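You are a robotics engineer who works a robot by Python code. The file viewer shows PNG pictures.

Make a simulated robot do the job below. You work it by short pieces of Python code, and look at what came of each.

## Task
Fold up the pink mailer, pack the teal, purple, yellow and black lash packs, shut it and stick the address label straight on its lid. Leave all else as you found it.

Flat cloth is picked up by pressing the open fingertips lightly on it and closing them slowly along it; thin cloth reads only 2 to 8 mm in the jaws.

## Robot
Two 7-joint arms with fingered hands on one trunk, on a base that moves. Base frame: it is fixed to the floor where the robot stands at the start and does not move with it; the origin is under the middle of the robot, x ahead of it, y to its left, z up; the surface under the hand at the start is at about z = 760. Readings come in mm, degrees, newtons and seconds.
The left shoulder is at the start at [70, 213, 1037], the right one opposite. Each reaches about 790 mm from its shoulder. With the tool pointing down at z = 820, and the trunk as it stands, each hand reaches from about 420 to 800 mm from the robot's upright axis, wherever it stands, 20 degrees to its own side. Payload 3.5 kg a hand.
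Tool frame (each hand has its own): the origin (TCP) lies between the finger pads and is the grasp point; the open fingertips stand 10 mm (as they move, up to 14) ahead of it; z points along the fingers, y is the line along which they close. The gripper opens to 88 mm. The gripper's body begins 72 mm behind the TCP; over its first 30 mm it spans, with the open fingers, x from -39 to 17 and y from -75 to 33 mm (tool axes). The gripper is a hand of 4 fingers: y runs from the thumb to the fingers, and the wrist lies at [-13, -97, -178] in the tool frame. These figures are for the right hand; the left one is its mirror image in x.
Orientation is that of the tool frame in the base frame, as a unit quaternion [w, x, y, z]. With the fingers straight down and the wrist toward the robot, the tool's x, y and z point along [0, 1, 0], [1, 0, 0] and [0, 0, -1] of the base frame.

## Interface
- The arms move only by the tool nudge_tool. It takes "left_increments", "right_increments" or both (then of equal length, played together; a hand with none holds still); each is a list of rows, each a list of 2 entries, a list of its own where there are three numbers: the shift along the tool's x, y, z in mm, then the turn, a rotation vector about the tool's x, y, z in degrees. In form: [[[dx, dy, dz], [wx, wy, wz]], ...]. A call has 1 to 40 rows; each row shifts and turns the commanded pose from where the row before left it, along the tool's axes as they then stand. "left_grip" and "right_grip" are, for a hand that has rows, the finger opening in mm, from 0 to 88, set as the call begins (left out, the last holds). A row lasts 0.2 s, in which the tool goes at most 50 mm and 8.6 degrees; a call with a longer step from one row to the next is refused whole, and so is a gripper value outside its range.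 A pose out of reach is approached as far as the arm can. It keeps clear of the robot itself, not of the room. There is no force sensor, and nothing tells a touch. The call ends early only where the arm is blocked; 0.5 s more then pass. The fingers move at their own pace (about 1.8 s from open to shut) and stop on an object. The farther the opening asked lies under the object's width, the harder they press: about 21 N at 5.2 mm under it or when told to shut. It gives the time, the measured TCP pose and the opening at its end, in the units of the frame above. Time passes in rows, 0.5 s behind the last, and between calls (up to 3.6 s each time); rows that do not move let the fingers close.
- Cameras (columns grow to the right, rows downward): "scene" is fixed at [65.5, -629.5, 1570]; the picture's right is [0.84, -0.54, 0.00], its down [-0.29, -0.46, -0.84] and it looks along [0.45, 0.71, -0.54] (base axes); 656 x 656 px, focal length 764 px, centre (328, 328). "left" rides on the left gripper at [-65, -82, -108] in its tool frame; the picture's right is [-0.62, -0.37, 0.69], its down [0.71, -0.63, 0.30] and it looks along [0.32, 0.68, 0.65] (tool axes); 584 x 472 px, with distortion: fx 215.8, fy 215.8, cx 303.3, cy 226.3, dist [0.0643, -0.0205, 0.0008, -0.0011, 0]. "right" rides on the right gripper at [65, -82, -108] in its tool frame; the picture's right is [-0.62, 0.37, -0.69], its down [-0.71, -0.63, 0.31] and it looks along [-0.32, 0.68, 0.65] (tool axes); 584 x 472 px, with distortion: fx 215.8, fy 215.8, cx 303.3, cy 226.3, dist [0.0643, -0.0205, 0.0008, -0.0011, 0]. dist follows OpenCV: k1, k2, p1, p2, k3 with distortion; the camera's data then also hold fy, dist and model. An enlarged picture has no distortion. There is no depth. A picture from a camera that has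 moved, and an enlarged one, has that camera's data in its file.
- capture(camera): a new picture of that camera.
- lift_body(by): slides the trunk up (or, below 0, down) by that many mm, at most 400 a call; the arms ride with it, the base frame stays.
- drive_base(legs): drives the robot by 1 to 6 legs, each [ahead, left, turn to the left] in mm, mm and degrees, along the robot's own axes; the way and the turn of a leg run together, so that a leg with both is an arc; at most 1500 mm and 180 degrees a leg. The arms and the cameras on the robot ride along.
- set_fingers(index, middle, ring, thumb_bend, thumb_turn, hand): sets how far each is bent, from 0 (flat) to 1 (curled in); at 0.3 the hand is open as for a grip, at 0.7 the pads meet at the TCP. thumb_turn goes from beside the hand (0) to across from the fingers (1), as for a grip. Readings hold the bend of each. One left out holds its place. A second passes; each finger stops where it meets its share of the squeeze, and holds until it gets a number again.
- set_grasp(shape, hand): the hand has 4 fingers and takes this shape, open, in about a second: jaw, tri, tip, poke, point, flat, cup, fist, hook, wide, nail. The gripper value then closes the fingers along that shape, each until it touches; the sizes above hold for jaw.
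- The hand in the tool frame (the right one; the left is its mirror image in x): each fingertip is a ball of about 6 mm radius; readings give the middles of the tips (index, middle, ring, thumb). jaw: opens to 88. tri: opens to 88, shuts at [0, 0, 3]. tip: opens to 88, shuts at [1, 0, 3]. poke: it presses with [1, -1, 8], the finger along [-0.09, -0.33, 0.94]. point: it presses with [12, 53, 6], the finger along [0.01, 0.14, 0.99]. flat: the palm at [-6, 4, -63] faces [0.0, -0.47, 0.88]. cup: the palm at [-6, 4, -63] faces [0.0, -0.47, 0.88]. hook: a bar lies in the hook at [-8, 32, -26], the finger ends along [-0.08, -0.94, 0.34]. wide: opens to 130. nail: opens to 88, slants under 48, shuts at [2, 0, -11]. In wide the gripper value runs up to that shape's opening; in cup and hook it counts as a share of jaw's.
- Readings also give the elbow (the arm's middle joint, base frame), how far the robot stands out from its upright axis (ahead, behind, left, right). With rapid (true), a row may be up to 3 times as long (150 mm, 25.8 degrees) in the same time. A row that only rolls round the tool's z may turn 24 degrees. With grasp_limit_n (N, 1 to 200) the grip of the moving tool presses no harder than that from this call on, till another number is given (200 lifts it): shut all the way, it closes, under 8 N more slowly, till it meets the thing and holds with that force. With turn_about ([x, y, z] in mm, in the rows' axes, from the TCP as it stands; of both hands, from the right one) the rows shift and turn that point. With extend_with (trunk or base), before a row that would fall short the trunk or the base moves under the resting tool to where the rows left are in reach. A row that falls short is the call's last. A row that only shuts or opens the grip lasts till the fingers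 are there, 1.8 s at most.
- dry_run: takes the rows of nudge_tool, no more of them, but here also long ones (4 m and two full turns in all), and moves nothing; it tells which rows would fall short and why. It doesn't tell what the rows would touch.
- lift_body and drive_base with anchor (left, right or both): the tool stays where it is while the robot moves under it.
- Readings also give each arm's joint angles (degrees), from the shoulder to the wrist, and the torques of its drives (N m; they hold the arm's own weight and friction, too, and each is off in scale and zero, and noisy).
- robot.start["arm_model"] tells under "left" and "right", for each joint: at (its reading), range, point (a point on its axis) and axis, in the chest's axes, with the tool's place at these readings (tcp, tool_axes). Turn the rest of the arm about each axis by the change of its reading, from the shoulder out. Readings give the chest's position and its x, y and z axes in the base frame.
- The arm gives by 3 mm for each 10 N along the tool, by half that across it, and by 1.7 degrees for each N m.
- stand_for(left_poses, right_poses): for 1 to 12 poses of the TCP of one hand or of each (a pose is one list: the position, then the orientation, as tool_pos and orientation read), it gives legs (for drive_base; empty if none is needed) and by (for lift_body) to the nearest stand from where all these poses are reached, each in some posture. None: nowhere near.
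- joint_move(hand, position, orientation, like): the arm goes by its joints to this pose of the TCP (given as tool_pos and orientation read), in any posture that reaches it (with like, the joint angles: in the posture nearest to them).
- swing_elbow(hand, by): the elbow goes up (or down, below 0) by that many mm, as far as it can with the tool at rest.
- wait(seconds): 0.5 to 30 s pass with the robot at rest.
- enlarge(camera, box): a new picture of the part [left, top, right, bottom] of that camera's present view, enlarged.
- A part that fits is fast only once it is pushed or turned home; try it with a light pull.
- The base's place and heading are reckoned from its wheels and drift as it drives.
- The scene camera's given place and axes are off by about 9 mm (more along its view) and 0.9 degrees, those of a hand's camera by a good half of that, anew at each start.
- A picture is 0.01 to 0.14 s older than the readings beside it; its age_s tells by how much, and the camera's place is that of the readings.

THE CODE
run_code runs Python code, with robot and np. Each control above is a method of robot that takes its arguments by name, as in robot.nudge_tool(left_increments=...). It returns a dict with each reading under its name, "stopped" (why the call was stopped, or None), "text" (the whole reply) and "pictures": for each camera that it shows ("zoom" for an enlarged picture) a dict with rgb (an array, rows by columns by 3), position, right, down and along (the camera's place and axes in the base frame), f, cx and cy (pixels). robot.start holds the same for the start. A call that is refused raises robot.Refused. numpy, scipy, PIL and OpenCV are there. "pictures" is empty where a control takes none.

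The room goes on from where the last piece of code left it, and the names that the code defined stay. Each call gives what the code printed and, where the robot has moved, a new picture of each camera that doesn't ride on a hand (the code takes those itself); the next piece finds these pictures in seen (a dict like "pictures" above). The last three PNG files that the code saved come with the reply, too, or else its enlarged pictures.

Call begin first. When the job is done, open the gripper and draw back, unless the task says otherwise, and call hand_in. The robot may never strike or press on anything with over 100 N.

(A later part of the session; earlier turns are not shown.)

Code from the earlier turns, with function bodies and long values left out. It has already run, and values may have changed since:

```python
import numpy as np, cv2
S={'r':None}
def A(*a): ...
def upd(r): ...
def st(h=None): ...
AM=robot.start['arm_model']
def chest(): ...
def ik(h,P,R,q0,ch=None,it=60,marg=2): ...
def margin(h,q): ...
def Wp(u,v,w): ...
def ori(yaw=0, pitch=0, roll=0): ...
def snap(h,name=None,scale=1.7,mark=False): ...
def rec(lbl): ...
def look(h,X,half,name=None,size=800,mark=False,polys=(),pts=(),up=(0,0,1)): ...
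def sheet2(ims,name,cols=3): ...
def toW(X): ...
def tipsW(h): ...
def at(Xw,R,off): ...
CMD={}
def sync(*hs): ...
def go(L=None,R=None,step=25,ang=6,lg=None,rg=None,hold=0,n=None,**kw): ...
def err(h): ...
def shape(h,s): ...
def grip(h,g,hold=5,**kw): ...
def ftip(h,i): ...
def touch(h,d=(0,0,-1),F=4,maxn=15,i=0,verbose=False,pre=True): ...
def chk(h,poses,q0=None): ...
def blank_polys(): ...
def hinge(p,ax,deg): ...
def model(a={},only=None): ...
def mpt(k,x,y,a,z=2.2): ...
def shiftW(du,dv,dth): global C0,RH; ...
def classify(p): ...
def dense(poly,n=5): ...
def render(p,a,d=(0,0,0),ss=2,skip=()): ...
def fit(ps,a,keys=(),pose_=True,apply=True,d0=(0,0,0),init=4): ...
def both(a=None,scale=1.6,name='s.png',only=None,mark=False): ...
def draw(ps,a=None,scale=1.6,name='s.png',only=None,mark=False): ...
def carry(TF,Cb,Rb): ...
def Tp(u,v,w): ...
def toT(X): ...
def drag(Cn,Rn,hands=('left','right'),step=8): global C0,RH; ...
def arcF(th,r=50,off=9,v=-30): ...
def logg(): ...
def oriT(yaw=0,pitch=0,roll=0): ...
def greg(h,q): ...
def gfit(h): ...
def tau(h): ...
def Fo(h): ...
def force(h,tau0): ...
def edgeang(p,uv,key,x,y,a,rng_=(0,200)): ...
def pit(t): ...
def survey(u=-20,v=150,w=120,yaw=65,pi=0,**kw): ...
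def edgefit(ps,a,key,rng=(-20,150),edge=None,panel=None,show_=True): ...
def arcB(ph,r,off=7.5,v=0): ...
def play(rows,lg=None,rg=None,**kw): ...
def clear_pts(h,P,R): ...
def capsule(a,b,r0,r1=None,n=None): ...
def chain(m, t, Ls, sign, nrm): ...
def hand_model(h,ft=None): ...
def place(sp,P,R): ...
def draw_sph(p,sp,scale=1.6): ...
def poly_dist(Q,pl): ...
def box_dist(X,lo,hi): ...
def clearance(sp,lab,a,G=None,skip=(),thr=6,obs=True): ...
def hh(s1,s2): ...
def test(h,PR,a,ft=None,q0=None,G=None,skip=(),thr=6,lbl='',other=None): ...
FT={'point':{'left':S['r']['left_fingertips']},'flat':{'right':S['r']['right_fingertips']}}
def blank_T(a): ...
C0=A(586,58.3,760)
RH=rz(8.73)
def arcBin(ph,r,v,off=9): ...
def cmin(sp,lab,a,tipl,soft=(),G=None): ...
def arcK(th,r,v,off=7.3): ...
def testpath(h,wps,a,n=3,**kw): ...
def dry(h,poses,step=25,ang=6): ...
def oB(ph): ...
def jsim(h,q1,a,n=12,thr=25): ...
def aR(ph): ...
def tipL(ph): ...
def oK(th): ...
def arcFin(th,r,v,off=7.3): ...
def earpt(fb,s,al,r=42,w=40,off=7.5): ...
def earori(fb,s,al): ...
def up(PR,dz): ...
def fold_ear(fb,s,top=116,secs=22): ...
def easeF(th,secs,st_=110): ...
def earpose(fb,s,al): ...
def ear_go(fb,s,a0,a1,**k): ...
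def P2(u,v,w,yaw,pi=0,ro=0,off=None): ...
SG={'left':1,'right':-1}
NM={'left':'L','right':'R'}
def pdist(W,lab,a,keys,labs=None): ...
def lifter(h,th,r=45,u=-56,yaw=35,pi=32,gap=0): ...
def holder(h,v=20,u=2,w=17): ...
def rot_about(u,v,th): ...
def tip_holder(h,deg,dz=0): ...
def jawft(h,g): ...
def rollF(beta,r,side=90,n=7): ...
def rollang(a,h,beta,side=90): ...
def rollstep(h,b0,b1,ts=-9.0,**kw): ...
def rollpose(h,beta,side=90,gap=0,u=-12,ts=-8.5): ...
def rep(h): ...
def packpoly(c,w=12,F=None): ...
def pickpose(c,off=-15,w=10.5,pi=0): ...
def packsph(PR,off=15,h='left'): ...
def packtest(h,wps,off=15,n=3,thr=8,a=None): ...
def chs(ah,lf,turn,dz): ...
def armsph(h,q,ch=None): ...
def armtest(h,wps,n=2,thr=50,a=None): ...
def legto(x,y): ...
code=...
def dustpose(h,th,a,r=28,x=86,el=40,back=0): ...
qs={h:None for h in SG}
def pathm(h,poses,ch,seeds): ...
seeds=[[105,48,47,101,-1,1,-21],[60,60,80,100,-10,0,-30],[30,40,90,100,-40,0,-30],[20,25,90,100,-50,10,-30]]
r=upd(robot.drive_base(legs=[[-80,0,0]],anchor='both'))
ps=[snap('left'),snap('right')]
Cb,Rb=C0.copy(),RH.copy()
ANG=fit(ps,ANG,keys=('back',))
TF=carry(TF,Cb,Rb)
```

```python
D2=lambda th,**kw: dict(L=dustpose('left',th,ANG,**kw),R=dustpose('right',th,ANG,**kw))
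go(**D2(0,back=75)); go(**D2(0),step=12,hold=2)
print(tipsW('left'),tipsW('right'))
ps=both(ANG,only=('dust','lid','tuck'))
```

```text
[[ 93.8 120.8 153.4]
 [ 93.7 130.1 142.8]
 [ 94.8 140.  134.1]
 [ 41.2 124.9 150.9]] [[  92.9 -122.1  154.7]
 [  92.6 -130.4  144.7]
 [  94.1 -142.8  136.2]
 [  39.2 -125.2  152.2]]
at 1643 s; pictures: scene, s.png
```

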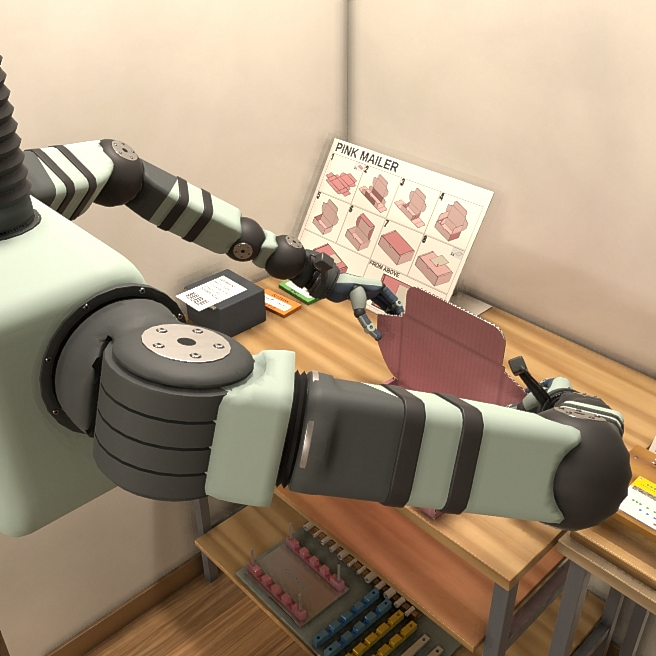

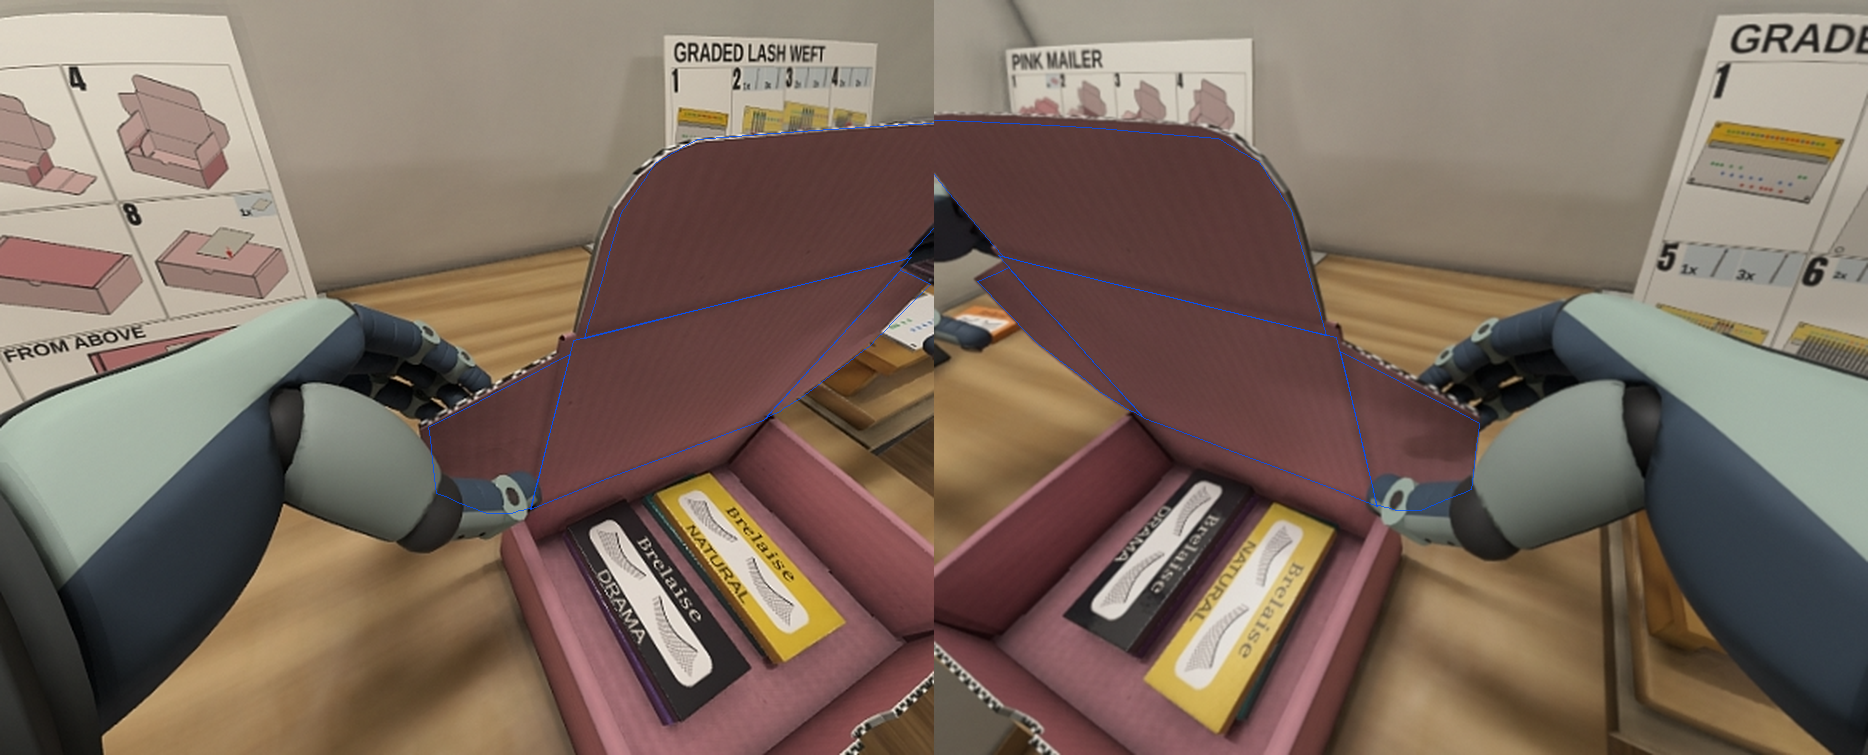

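```python
ANG['lid']=0.8
go(**D2(0),hold=1)
Z=[[[0,0,0],[0,0,0]]]
play({'left':Z*7,'right':Z*7},lg=0,rg=0)
print(S['r']['left_grip_width'],S['r']['right_grip_width'],Fo('left'),Fo('right'))
for th in (10,20,30):
    go(**D2(th),ang=3,step=6,hold=1); print(th,Fo('left'),Fo('right'),S['r']['left_grip_width'],S['r']['right_grip_width'])
a={**ANG,'dustL':30,'dustR':30}
ps=both(a,only=('dust','lid','tuck','spine','front'))
```

```text
0.1 0.2 [ 1.1 -1.6 -0.6] [ 2.3  2.6 -1. ]
10 [ 1.8 -1.7 -1.3] [ 1.   0.4 -3.2] 0.1 0.8
20 [ 1.5 -2.8 -1.8] [ 1.8  2.5 -4.6] 0.1 0.0
30 [ 0.4 -3.3 -0.3] [ 2.6  3.2 -5.1] 0.1 0.0
at 1652 s; pictures: scene, s.png
```

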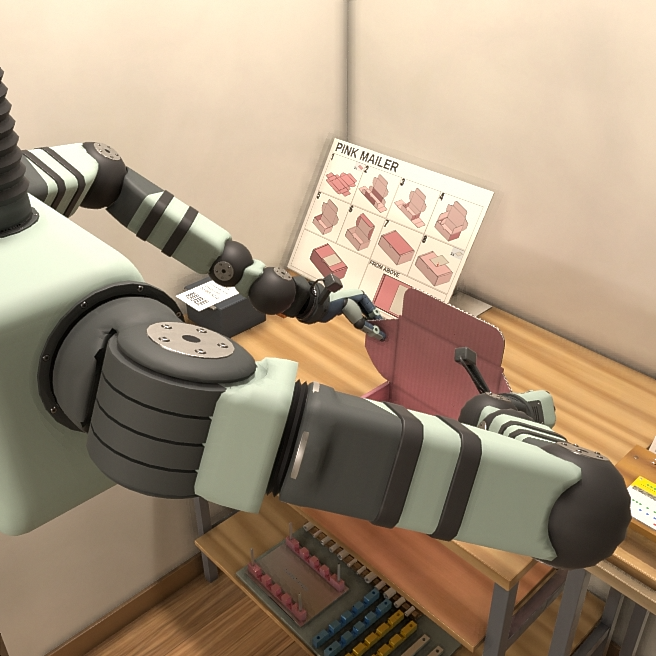

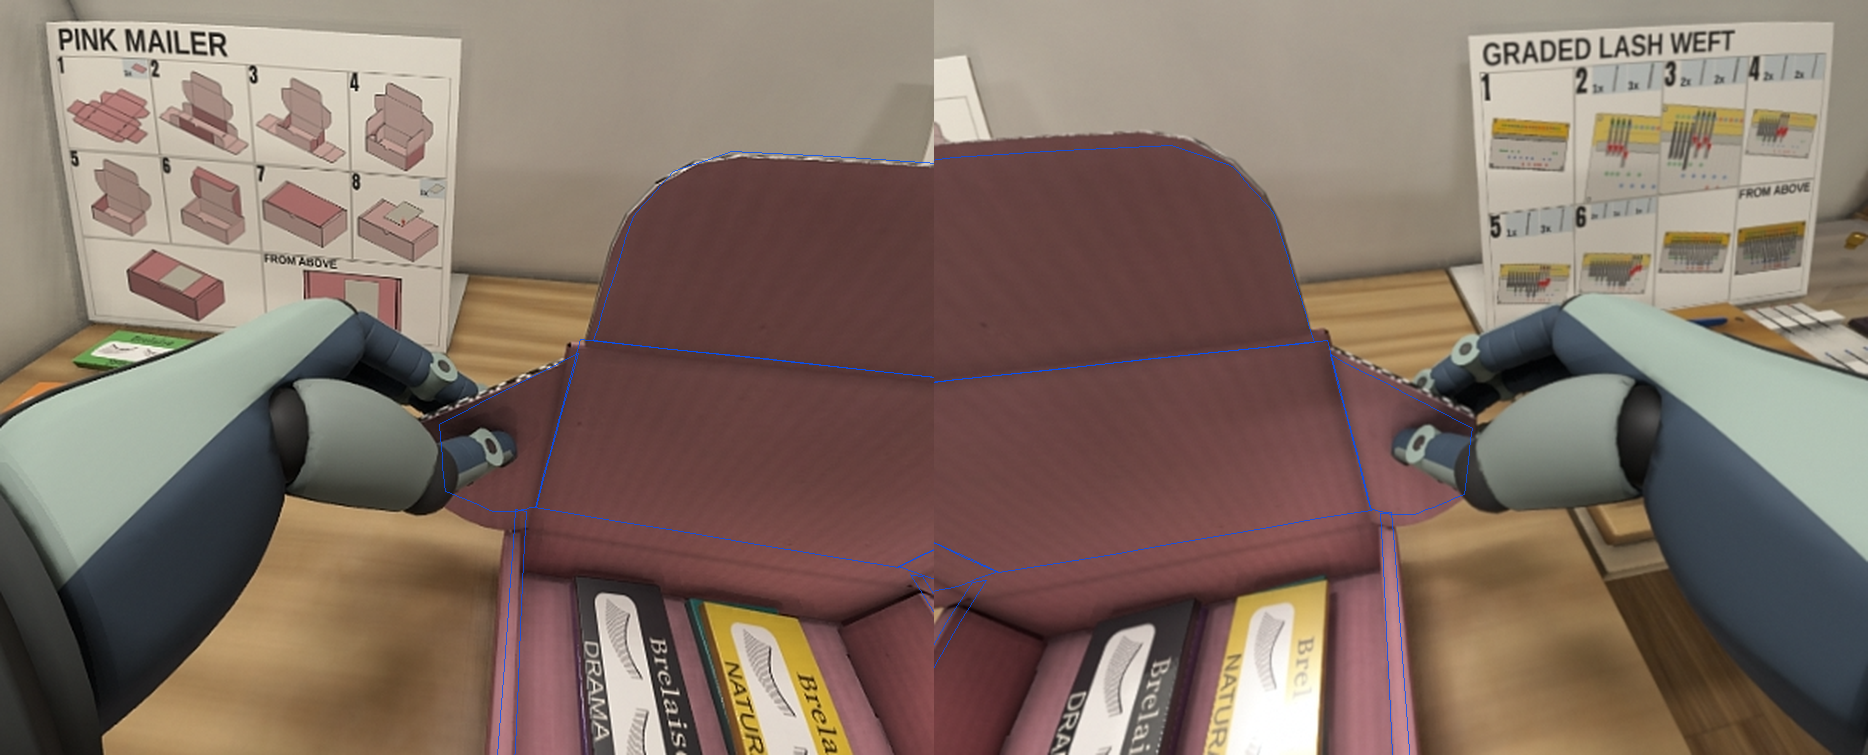

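```python
b=fit(ps,a,keys=('back','lid','dustL','dustR'),apply=False)
b=edgefit(ps,b,'front',rng=(75,110))
sc=robot.capture(camera='scene')
q1=look('left',Wp(55,90,70),45,None,size=700,polys=model(a,('dust','lid','spine','back'))); q2=look('right',Wp(55,-90,70),45,None,size=700,polys=model(a,('dust','lid','spine','back')))
sheet2([q1['im'],q2['im']],'s.png',2)
```

```text
fit 26694 -> 25471 d [-4.8 -0.6  2. ] {'back': 88, 'lid': -1, 'dustL': 32, 'dustR': 32}
front 75.0 each [75. 75.] [0. 0.]
at 1652 s; pictures: s.png
```

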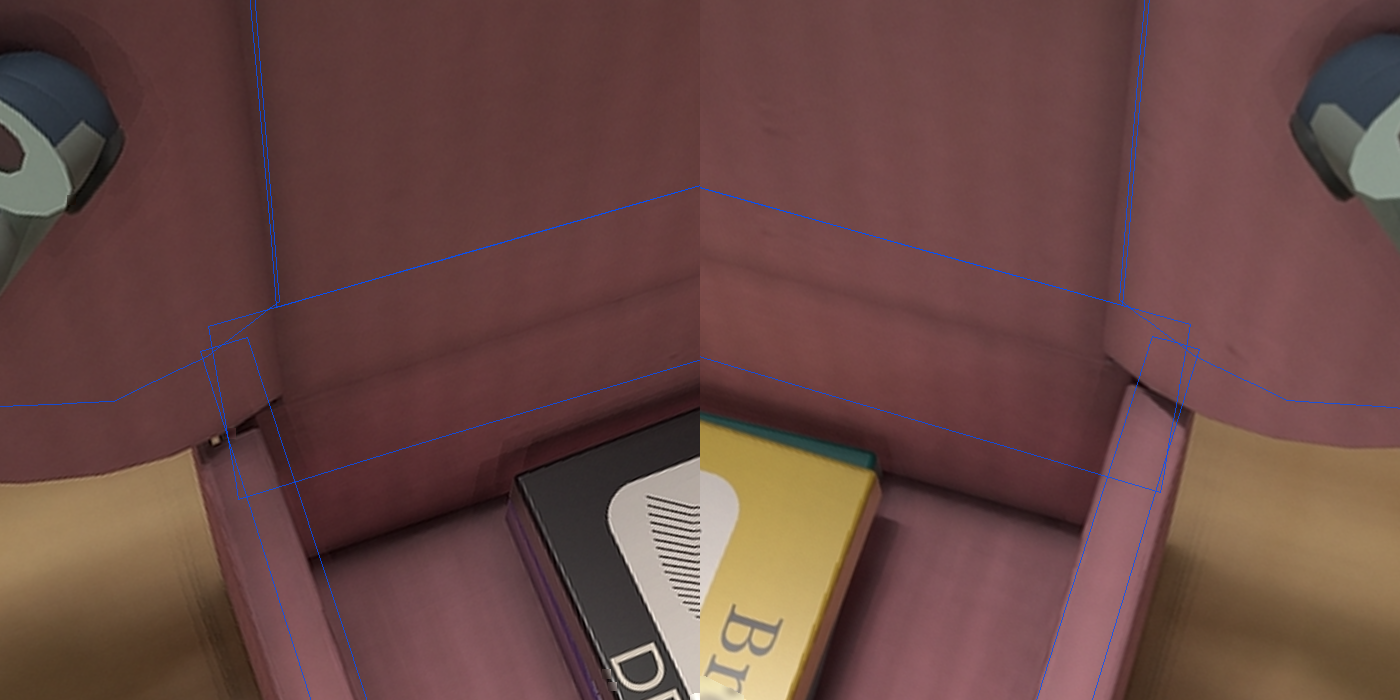

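```python
def D2(th,dz=1.5,**kw): return dict(L=up(dustpose('left',th,ANG,**kw),dz-0.7),R=up(dustpose('right',th,ANG,**kw),dz+0.7))
for th in (30,40,50):
    go(**D2(th),ang=3,step=6,hold=1); print(th,Fo('left'),Fo('right'),S['r']['left_grip_width'],S['r']['right_grip_width'])
a={**ANG,'dustL':50,'dustR':50}; ps=both(a,only=('dust','lid','tuck','spine','front')); st()
```

```text
30 [ 0.6 -3.6  0.2] [ 0.1  2.7 -0.5] 0.1 0.1
40 [ 0.3 -3.   1. ] [-0.8  3.3  0.8] 0.1 0.1
50 [-1.9 -2.4  0.8] [0.9 2.6 0.4] 0.1 0.3
left P [656.5 162.7 912.5] y [0.52, 0.85, 0.01] z [0.66, -0.39, -0.64] g 0.1 jaw j [72, 32, 72, 94, 8, 62, -4] el [324, 359, 1161]
right P [691.4 -66.9 914.3] y [0.75, -0.66, 0.0] z [0.51, 0.57, -0.65] g 0.3 jaw j [64, 40, 81, 98, -1, 63, -18] el [421, -363, 1140]
at 1656 s; pictures: scene, s.png
```

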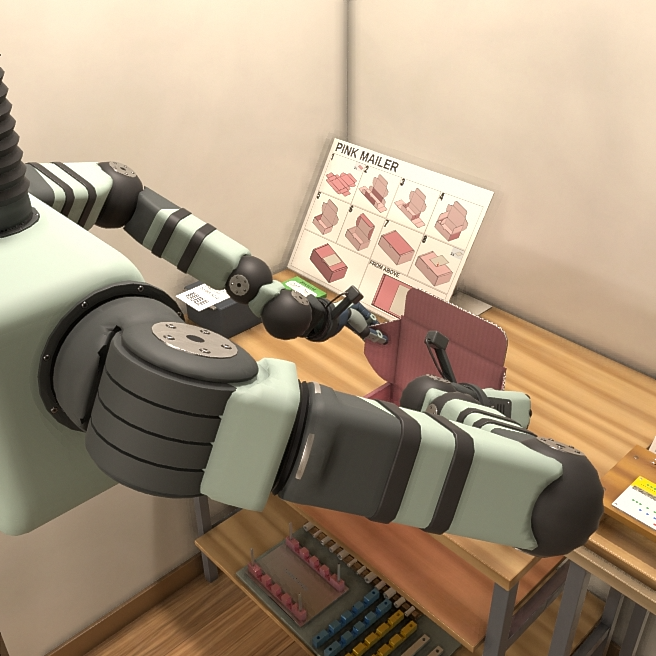

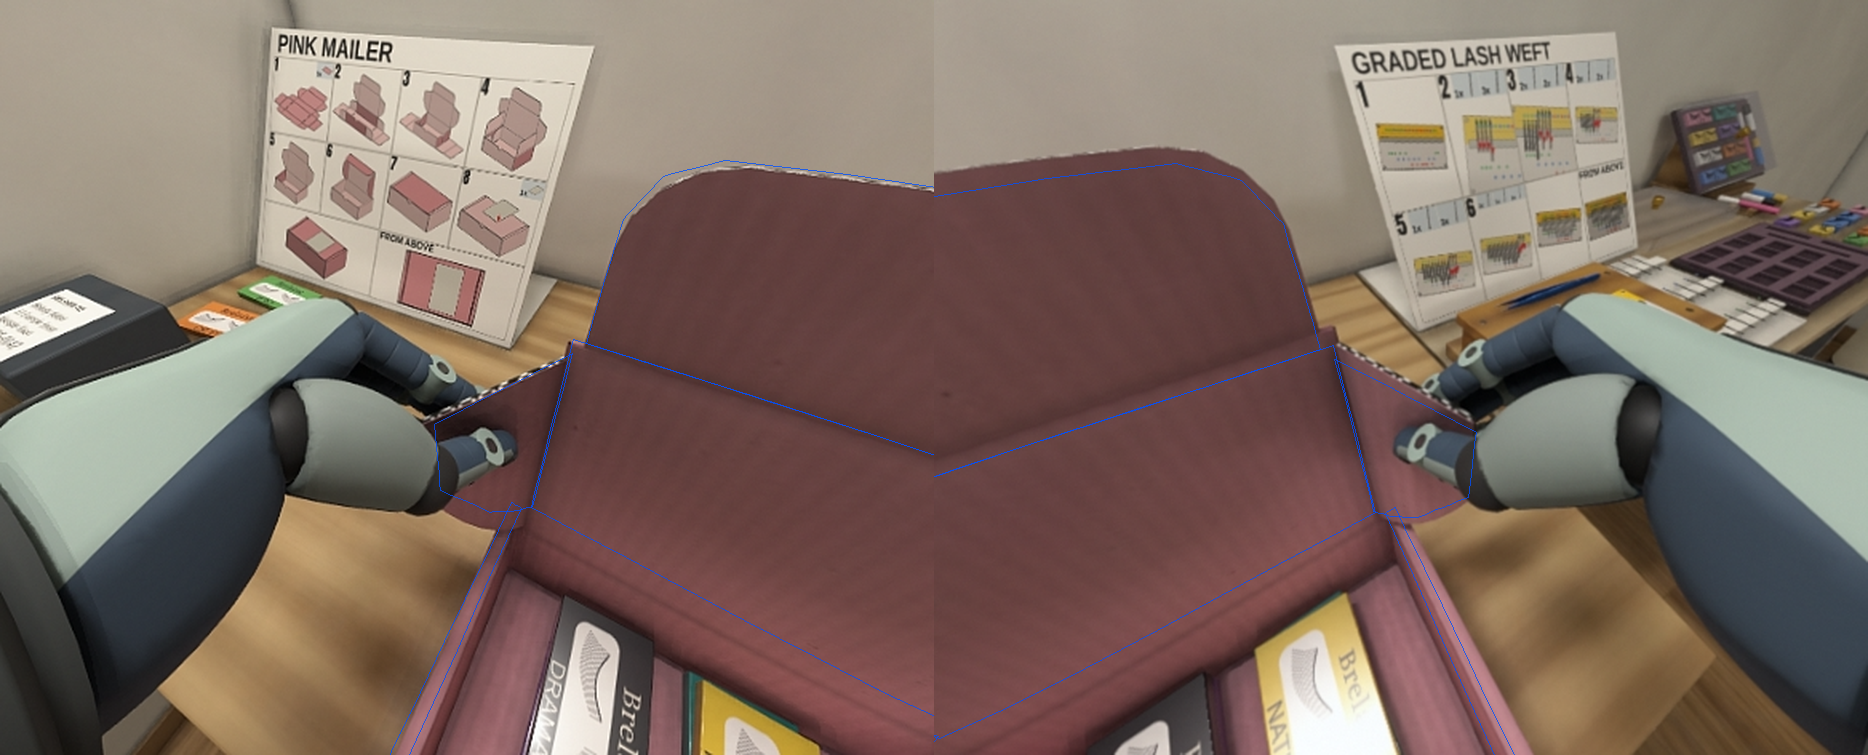

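```python
for th in (58,65,71):
    try:
        go(**D2(th),ang=3,step=6,hold=1); print(th,Fo('left'),Fo('right'))
    except RuntimeError as e:
        print(e); break
st()
upd(robot.wait(seconds=22))
a={**ANG,'dustL':th,'dustR':th}; ps=both(a,only=('dust','lid','tuck','spine','front'))
```

```text
58 [ 0.8 -2.1  0.7] [-1.5  1.9  1.3]
65 [-1.5 -3.4  2. ] [-3.3  3.3  1.3]
71 [-0.3 -2.7 -1.5] [-0.8  2.5  1.2]
left P [652.1 153.2 913.6] y [0.18, 0.98, 0.01] z [0.75, -0.13, -0.64] g 0.1 jaw j [59, 22, 93, 87, 19, 86, 1] el [325, 311, 1105]
right P [685.7 -59.4 914.6] y [0.47, -0.88, 0.01] z [0.68, 0.35, -0.64] g 0.3 jaw j [56, 29, 92, 92, 3, 87, -12] el [422, -308, 1098]
at 1682 s; pictures: scene, s.png
```

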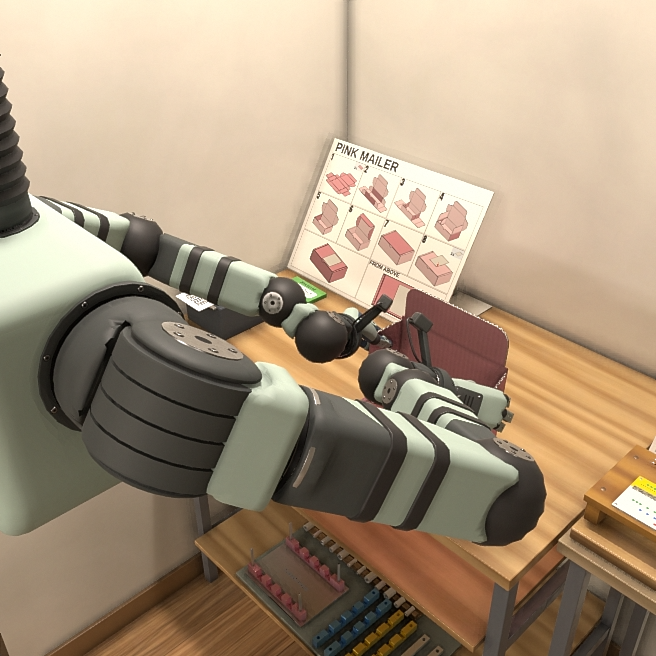

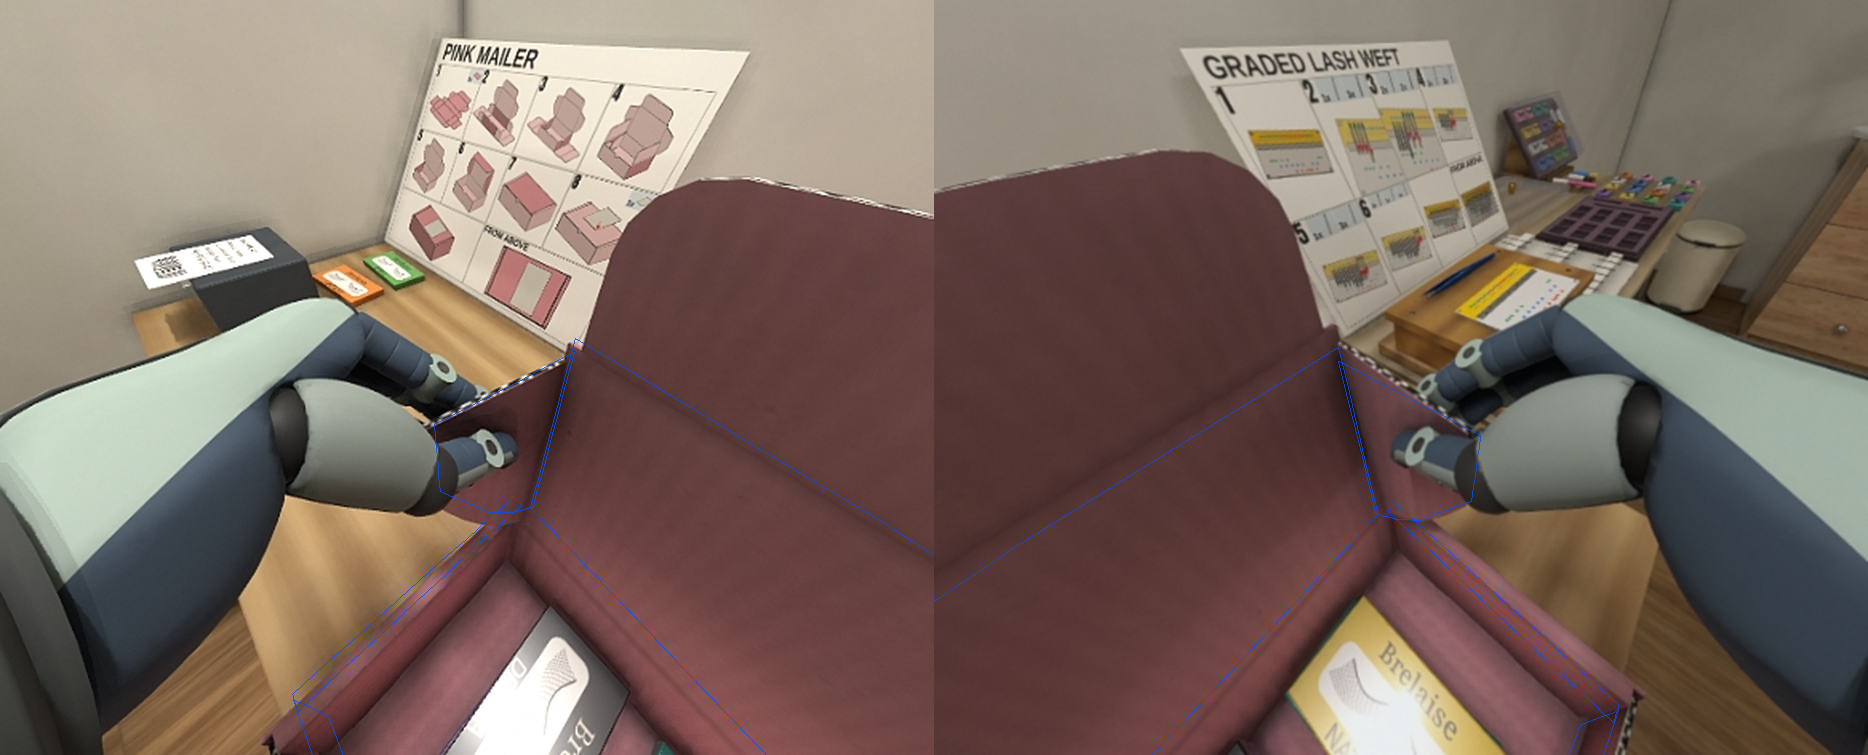

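```python
for th in (65,58): go(**D2(th),ang=3,step=6)
play({'left':Z*4,'right':Z*4},lg=36,rg=36)
go(**D2(58,back=65),step=12)
wL=[(Wp(-30,175,190),ori(20,10,-25)),(Wp(-50,200,170),ori(-55,0,0))]
a={**ANG,'dustL':57,'dustR':57}
testpath('left',wL,a,n=2,thr=20)
wR=[(Wp(-30,-175,190),ori(-20,10,25)),(Wp(-50,-200,170),ori(55,0,0))]
go(L=wL,R=wR,hold=2)
ps=[snap('left'),snap('right')]; ANG=fit(ps,a,keys=('lid','dustL','dustR'),d0=(-8,0,1)); ANG=fit(ps,ANG,keys=('back','lid','dustL','dustR','tuck'));draw(ps,ANG); print(toT(C0))
```

```text
0.5 l e0 m31 [76, 46, 77, 113, 23, 64, -12] {} 
1.0 l e0 m30 [86, 51, 68, 114, 22, 50, -30] {} 
1.5 l e0 m37 [94, 55, 60, 107, 16, 18, -67] {} 
2.0 l e0 m49 [100, 47, 54, 95, 24, -10, -95] {} 
fit 15385 -> 13334 d [-7.3 -5.4  2.1] {'lid': -2, 'dustL': 52, 'dustR': 66}
C0 [624.2  35.5 760. ] heading 10.82
fit 13334 -> 13261 d [ 0.1 -0.3 -0.1] {'back': 89, 'lid': -2, 'dustL': 52, 'dustR': 66, 'tuck': 5}
C0 [624.4  35.1 760. ] heading 10.7
[-66.7 -21.3   0. ]
at 1694 s; pictures: scene, s.png
```

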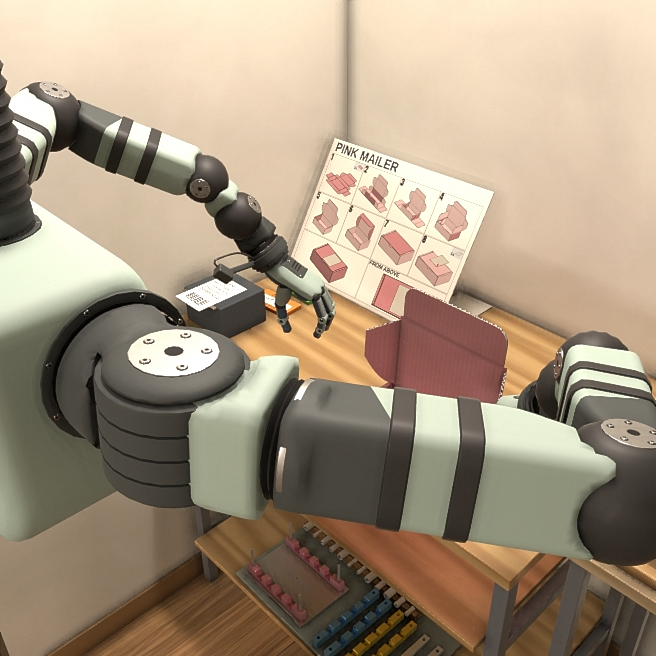

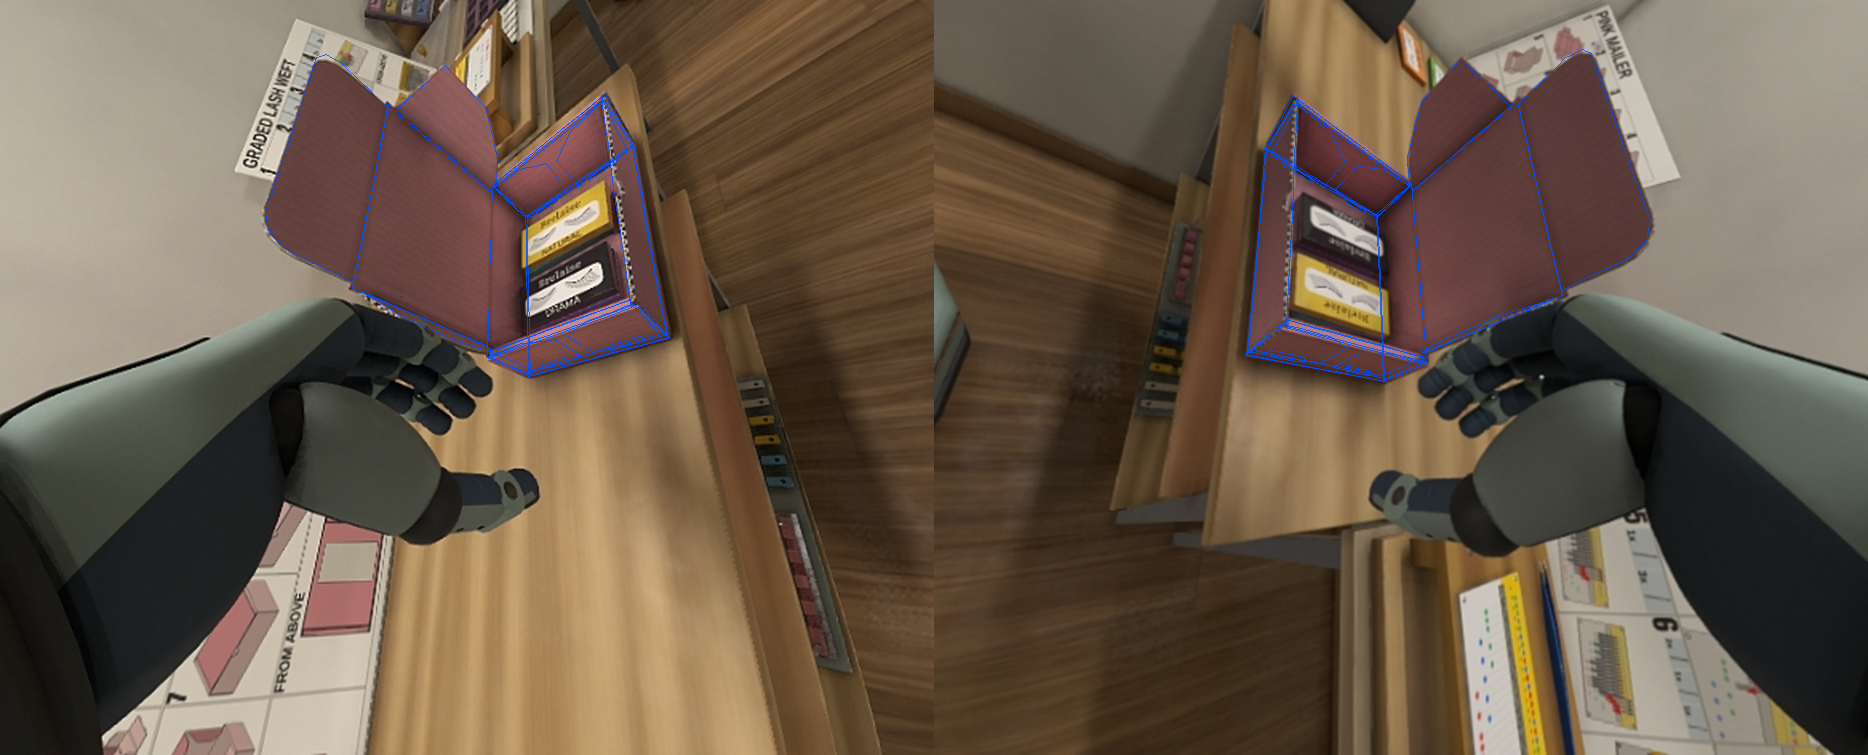

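```python
code='''
def clap(h,th,a,r=40,x=78,gap=0,al=None,d=18):
    s=SG[h]; k='dust'+NM[h]; T=blank_T({**a,k:th})[k]; n=-T[:3,2]
    X=(T@A(129.7+x,s*(96.5+r),1.2,1))[:3]+n*(7+gap)
    al=np.radians(al if al is not None else 58-0.35*(th-55)); d=np.radians(d)
    f=A(np.cos(al)*np.cos(d),-s*np.sin(al)*np.cos(d),-np.sin(d)); p=A(-np.sin(al),-s*np.cos(al),0)
    y=0.8*f-0.6*p; z=0.6*f+0.8*p; R=RH@np.c_[np.cross(y,z),y,z]
    return at(X,R,np.array(FT['flat'][h])[1])
'''
open('/workdir/lib24.py','w').write(code); exec(code)
shape('left','flat'); shape('right','flat')
for h in SG: FT['flat'][h]=np.array(S['r'][h+'_fingertips'])
ANG.update(dustL=56,dustR=58,tuck=2,lid=-1)
qs={h:None for h in SG}
for th,gap in ((56,35),(56,0),(75,0),(95,0),(116,0)):
    a={**ANG,'dustL':th,'dustR':th}; W=None
    for h in ('left','right'):
        qs[h],W=test(h,clap(h,th,ANG,gap=gap),a,q0=qs[h],lbl='%d/%d'%(th,gap),thr=8,other=W)
for h in SG: testpath(h,[clap(h,56,ANG,gap=35)],ANG,n=3,thr=12); dry(h,[clap(h,56,ANG,gap=35),clap(h,56,ANG),clap(h,85,ANG),clap(h,116,ANG)])
```

```text
56/35 l e0 m56 [60, 46, 91, 65, 12, -48, -33] {} 
56/35 r e0 m45 [59, 42, 102, 48, 37, -58, -54] {} hh 295
56/0 l e0 m55 [58, 48, 92, 74, 11, -41, -32] {'t0/dustL': -6, 't1/dustL': 0, 't2/dustL': 0, 'f0/dustL': 1, 'f1/dustL': 5} 
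56/0 r e0 m35 [52, 46, 112, 61, 38, -48, -53] {'t1/dustR': 0, 't0/dustR': 2, 't2/dustR': 6, 'f1/dustR': 7, 'f0/dustR': 8} hh 237
75/0 l e0 m52 [53, 50, 95, 85, 7, -28, -30] {'t0/dustL': -4, 't1/dustL': 0, 't2/dustL': 2, 'f0/dustL': 5, 'f1/dustL': 7} 
75/0 r e0 m23 [40, 49, 124, 76, 32, -34, -47] {'t1/dustR': 0, 't0/dustR': 2} hh 214
95/0 l e0 m50 [49, 51, 97, 92, 2, -15, -28] {'t0/dustL': -3, 't1/dustL': 0, 't2/dustL': 5} 
95/0 r e0 m18 [32, 50, 129, 87, 25, -22, -42] {'t1/dustR': 0, 't0/dustR': 2} hh 186
116/0 l e0 m47 [45, 48, 98, 97, -3, -2, -28] {'t0/dustL': -1, 't1/dustL': 0, 't2/dustL': 8} 
116/0 r e0 m16 [26, 48, 131, 94, 18, -10, -39] {'t1/dustR': 0, 't0/dustR': 2} hh 156
0.3 l e0 m61 [90, 47, 64, 82, 23, -29, -76] {} 
0.7 l e0 m66 [77, 47, 74, 70, 18, -43, -55] {} 
1.0 l e0 m57 [60, 46, 90, 65, 11, -48, -32] {} 
every row is in reach
0.3 r e0 m44 [79, 53, 84, 79, 40, -27, -88] {} 
0.7 r e0 m45 [70, 48, 90, 61, 39, -46, -72] {} 
1.0 r e0 m45 [59, 42, 102, 48, 38, -58, -54] {} 
every row is in reach
at 1696 s; pictures: scene
```

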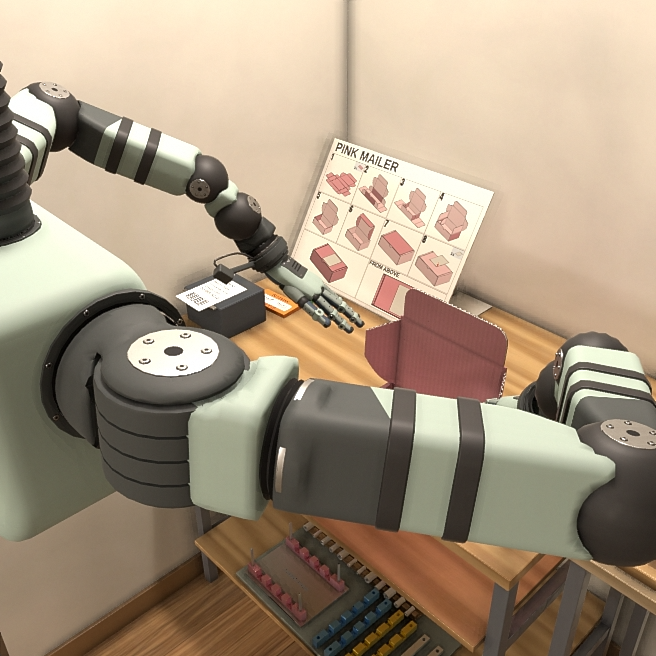

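```python
FT['flat']['right']=np.array([[10,80.5,-20],[-9,89,-16],[-28,82,-20],[34,48,-39]],float); FT['flat']['left']=FT['flat']['right']*[-1,1,1]
C2=lambda th,**kw: dict(L=clap('left',th,ANG,d=10,**kw),R=clap('right',th,ANG,d=10,**kw))
for h in SG: test(h,clap(h,56,ANG,d=10,gap=35),ANG,ft=FT['flat'][h],thr=30)
go(**C2(56,gap=35)); go(**C2(56,gap=6),step=8,hold=2); st()
print(tipsW('left'),tipsW('right'))
ps=both(ANG,only=('dust','lid','tuck','spine','front'))
```

```text
l e0 m51 [53, 43, 96, 58, 7, -56, -36] {} 
 r e0 m41 [54, 40, 105, 43, 33, -66, -56] {} 
left P [555.  167.9 922.3] y [0.98, -0.16, -0.14] z [-0.18, -0.98, -0.11] g 0.0 flat j [51, 44, 96, 66, 5, -49, -36] el [244, 397, 1106]
right P [ 608.8 -114.2  922.1] y [0.85, 0.51, -0.14] z [-0.52, 0.84, -0.11] g 80.7 flat j [48, 44, 111, 55, 30, -58, -55] el [386, -386, 1103]
[[ 34.9 130.8 162.6]
 [ 44.2 130.3 142.2]
 [ 33.1 136.6 127. ]
 [ 17.8 159.  192.9]] [[  41.  -133.6  162. ]
 [  44.7 -128.9  142.4]
 [  38.2 -138.1  126.1]
 [  18.1 -158.4  193. ]]
at 1701 s; pictures: scene, s.png
```

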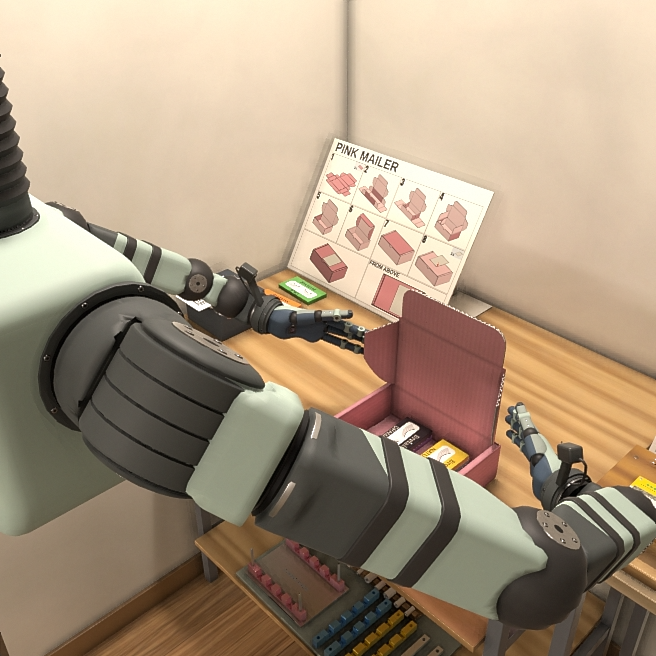

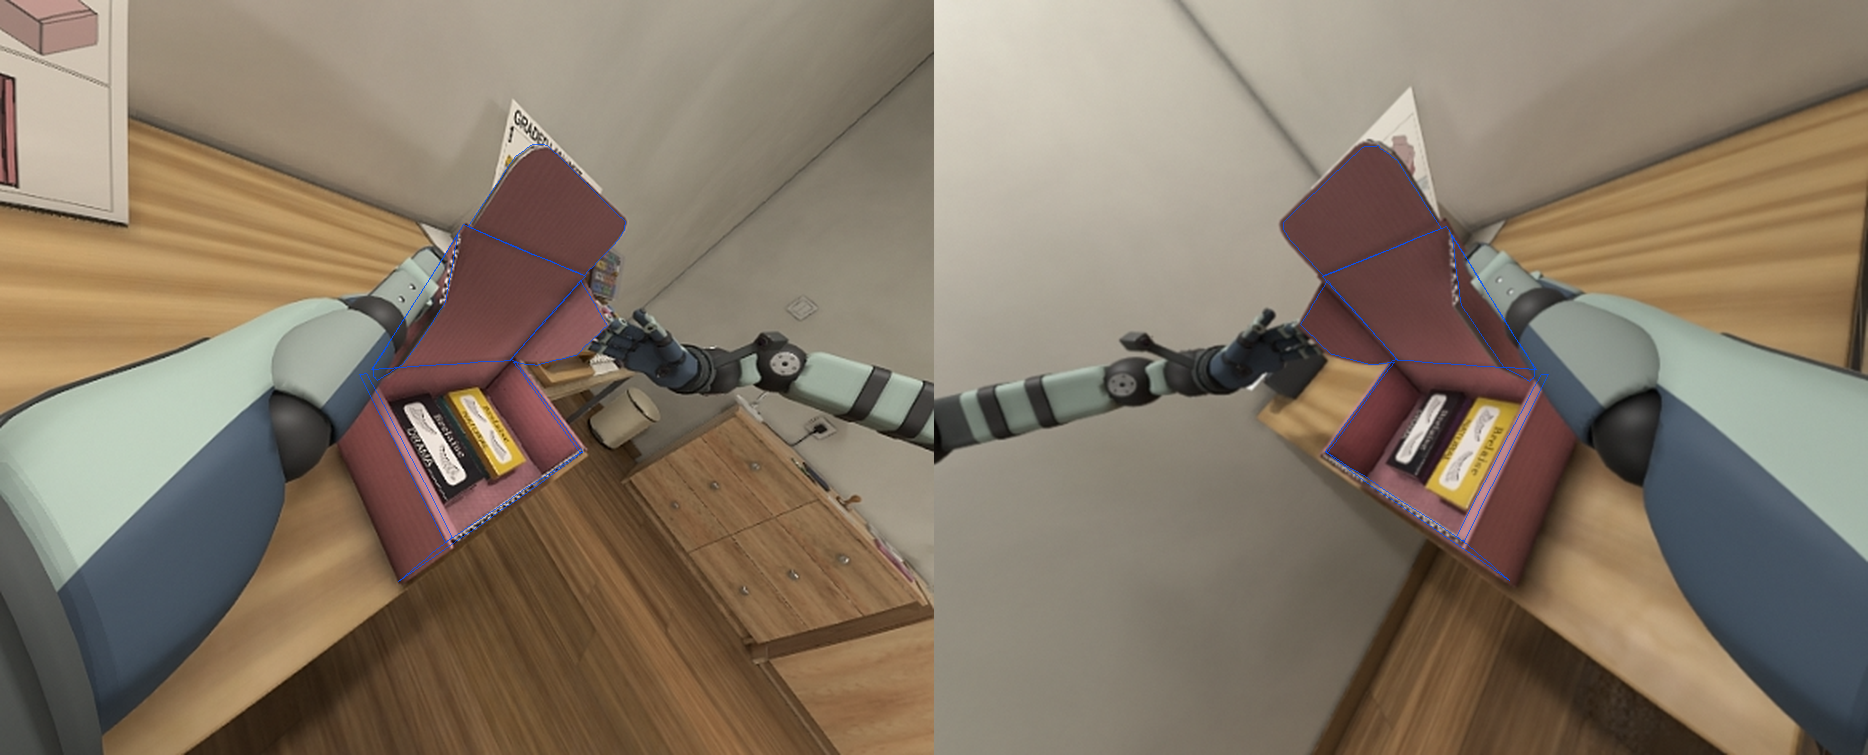

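```python
for th in (57,65,73,81,90):
    go(**C2(th),ang=3,step=5,hold=1); print(th,Fo('left'),Fo('right'))
a={**ANG,'dustL':90,'dustR':90}
ps=both(a,only=('dust','lid','tuck','spine','front'))
```

```text
57 [-0.2 -1.6 -0.2] [0.3 0.6 0.6]
65 [-0.5 -1.3  0.1] [0.4 2.6 0.5]
73 [-0.7 -1.6  0.1] [0.2 2.9 0.8]
81 [-0.5 -2.3  0.5] [0.9 4.  0.7]
90 [-0.7 -2.9  0.4] [0.6 4.6 0.4]
at 1707 s; pictures: scene, s.png
```

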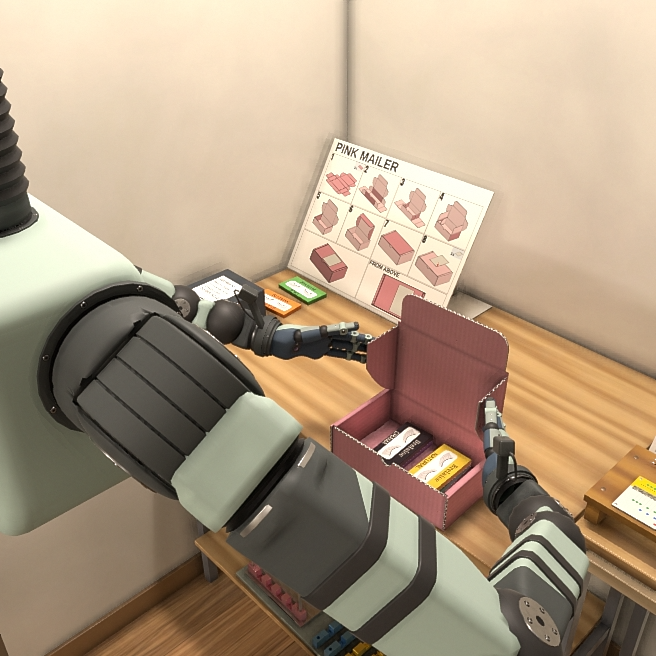

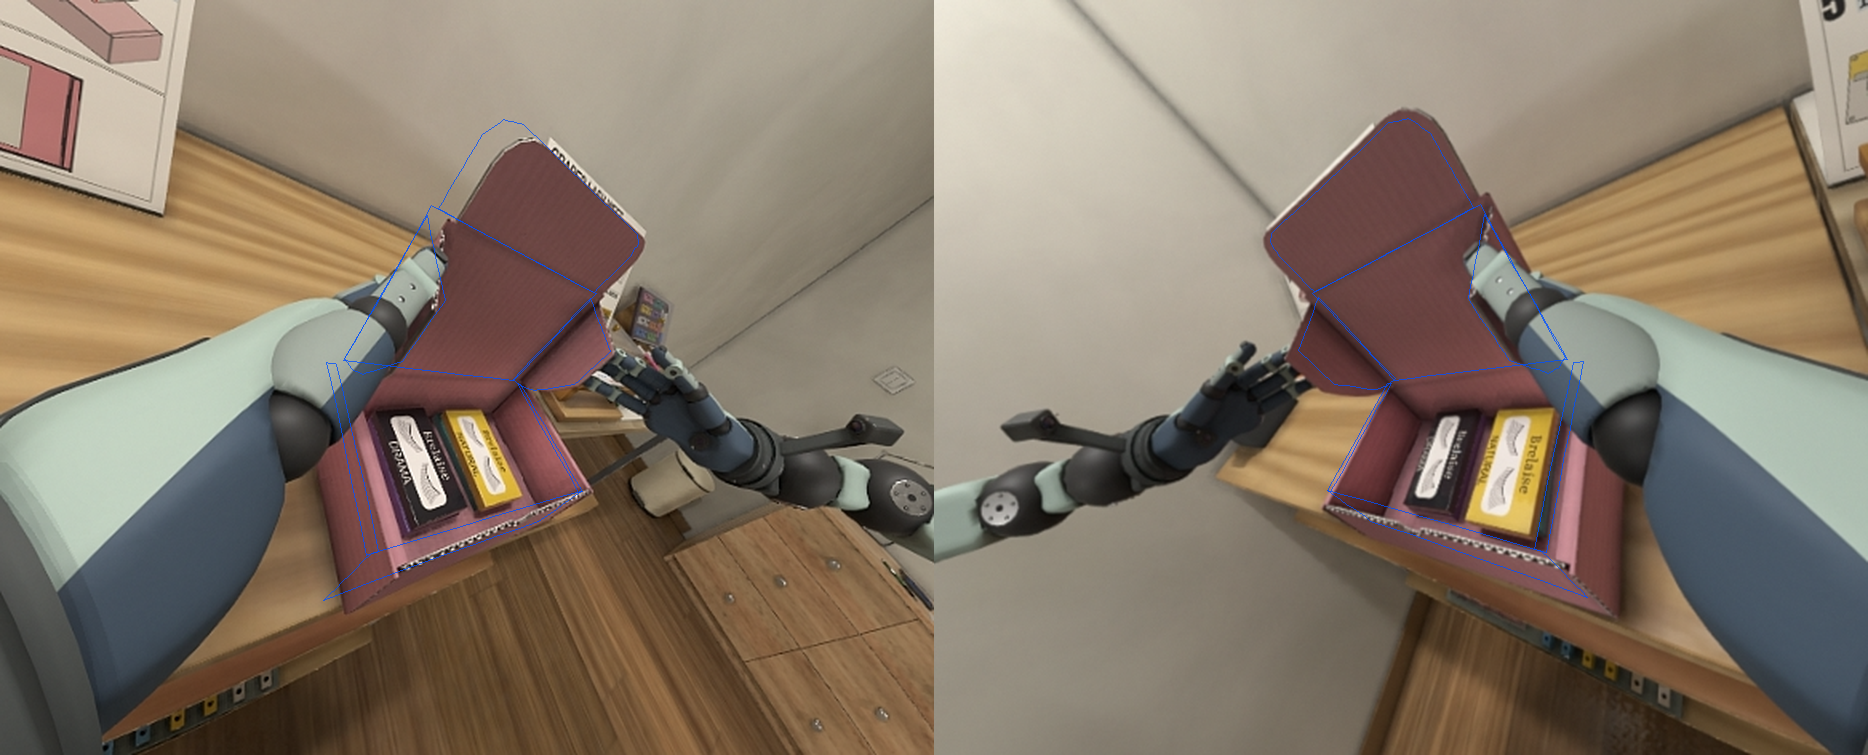

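```python
b=fit(ps,a,keys=('lid','dustL','dustR'),d0=(-10,-9,0)); b=fit(ps,b,keys=('lid','dustL','dustR')); print(toT(C0))
draw(ps,b,only=('dust','lid','tuck','spine','front'))
print(tipsW('left'),tipsW('right'))
print([toW(CMD[h][0]+CMD[h][1]@FT['flat'][h][1]) for h in SG])
```

```text
fit 14895 -> 13042 d [ -5.6 -10.8   2.4] {'lid': 0, 'dustL': 66, 'dustR': 98}
C0 [620.9  23.5 760. ] heading 13.09
fit 13042 -> 13041 d [ 0. -0.  0.] {'lid': 0, 'dustL': 66, 'dustR': 99}
C0 [620.9  23.5 760. ] heading 13.09
[-72.2 -32.2   0. ]
[[ 39.5 115.4 165.6]
 [ 43.9 112.4 144.8]
 [ 35.2 119.8 127.3]
 [ 12.3 136.8 195.1]] [[  27.1  -96.5  162.1]
 [  33.4  -97.5  143. ]
 [  23.3 -100.2  126.2]
 [  -1.1 -114.8  193.2]]
[array([ 41.2, 112.7, 143.6]), array([ 32.5, -94.1, 143.6])]
at 1707 s; pictures: s.png
```

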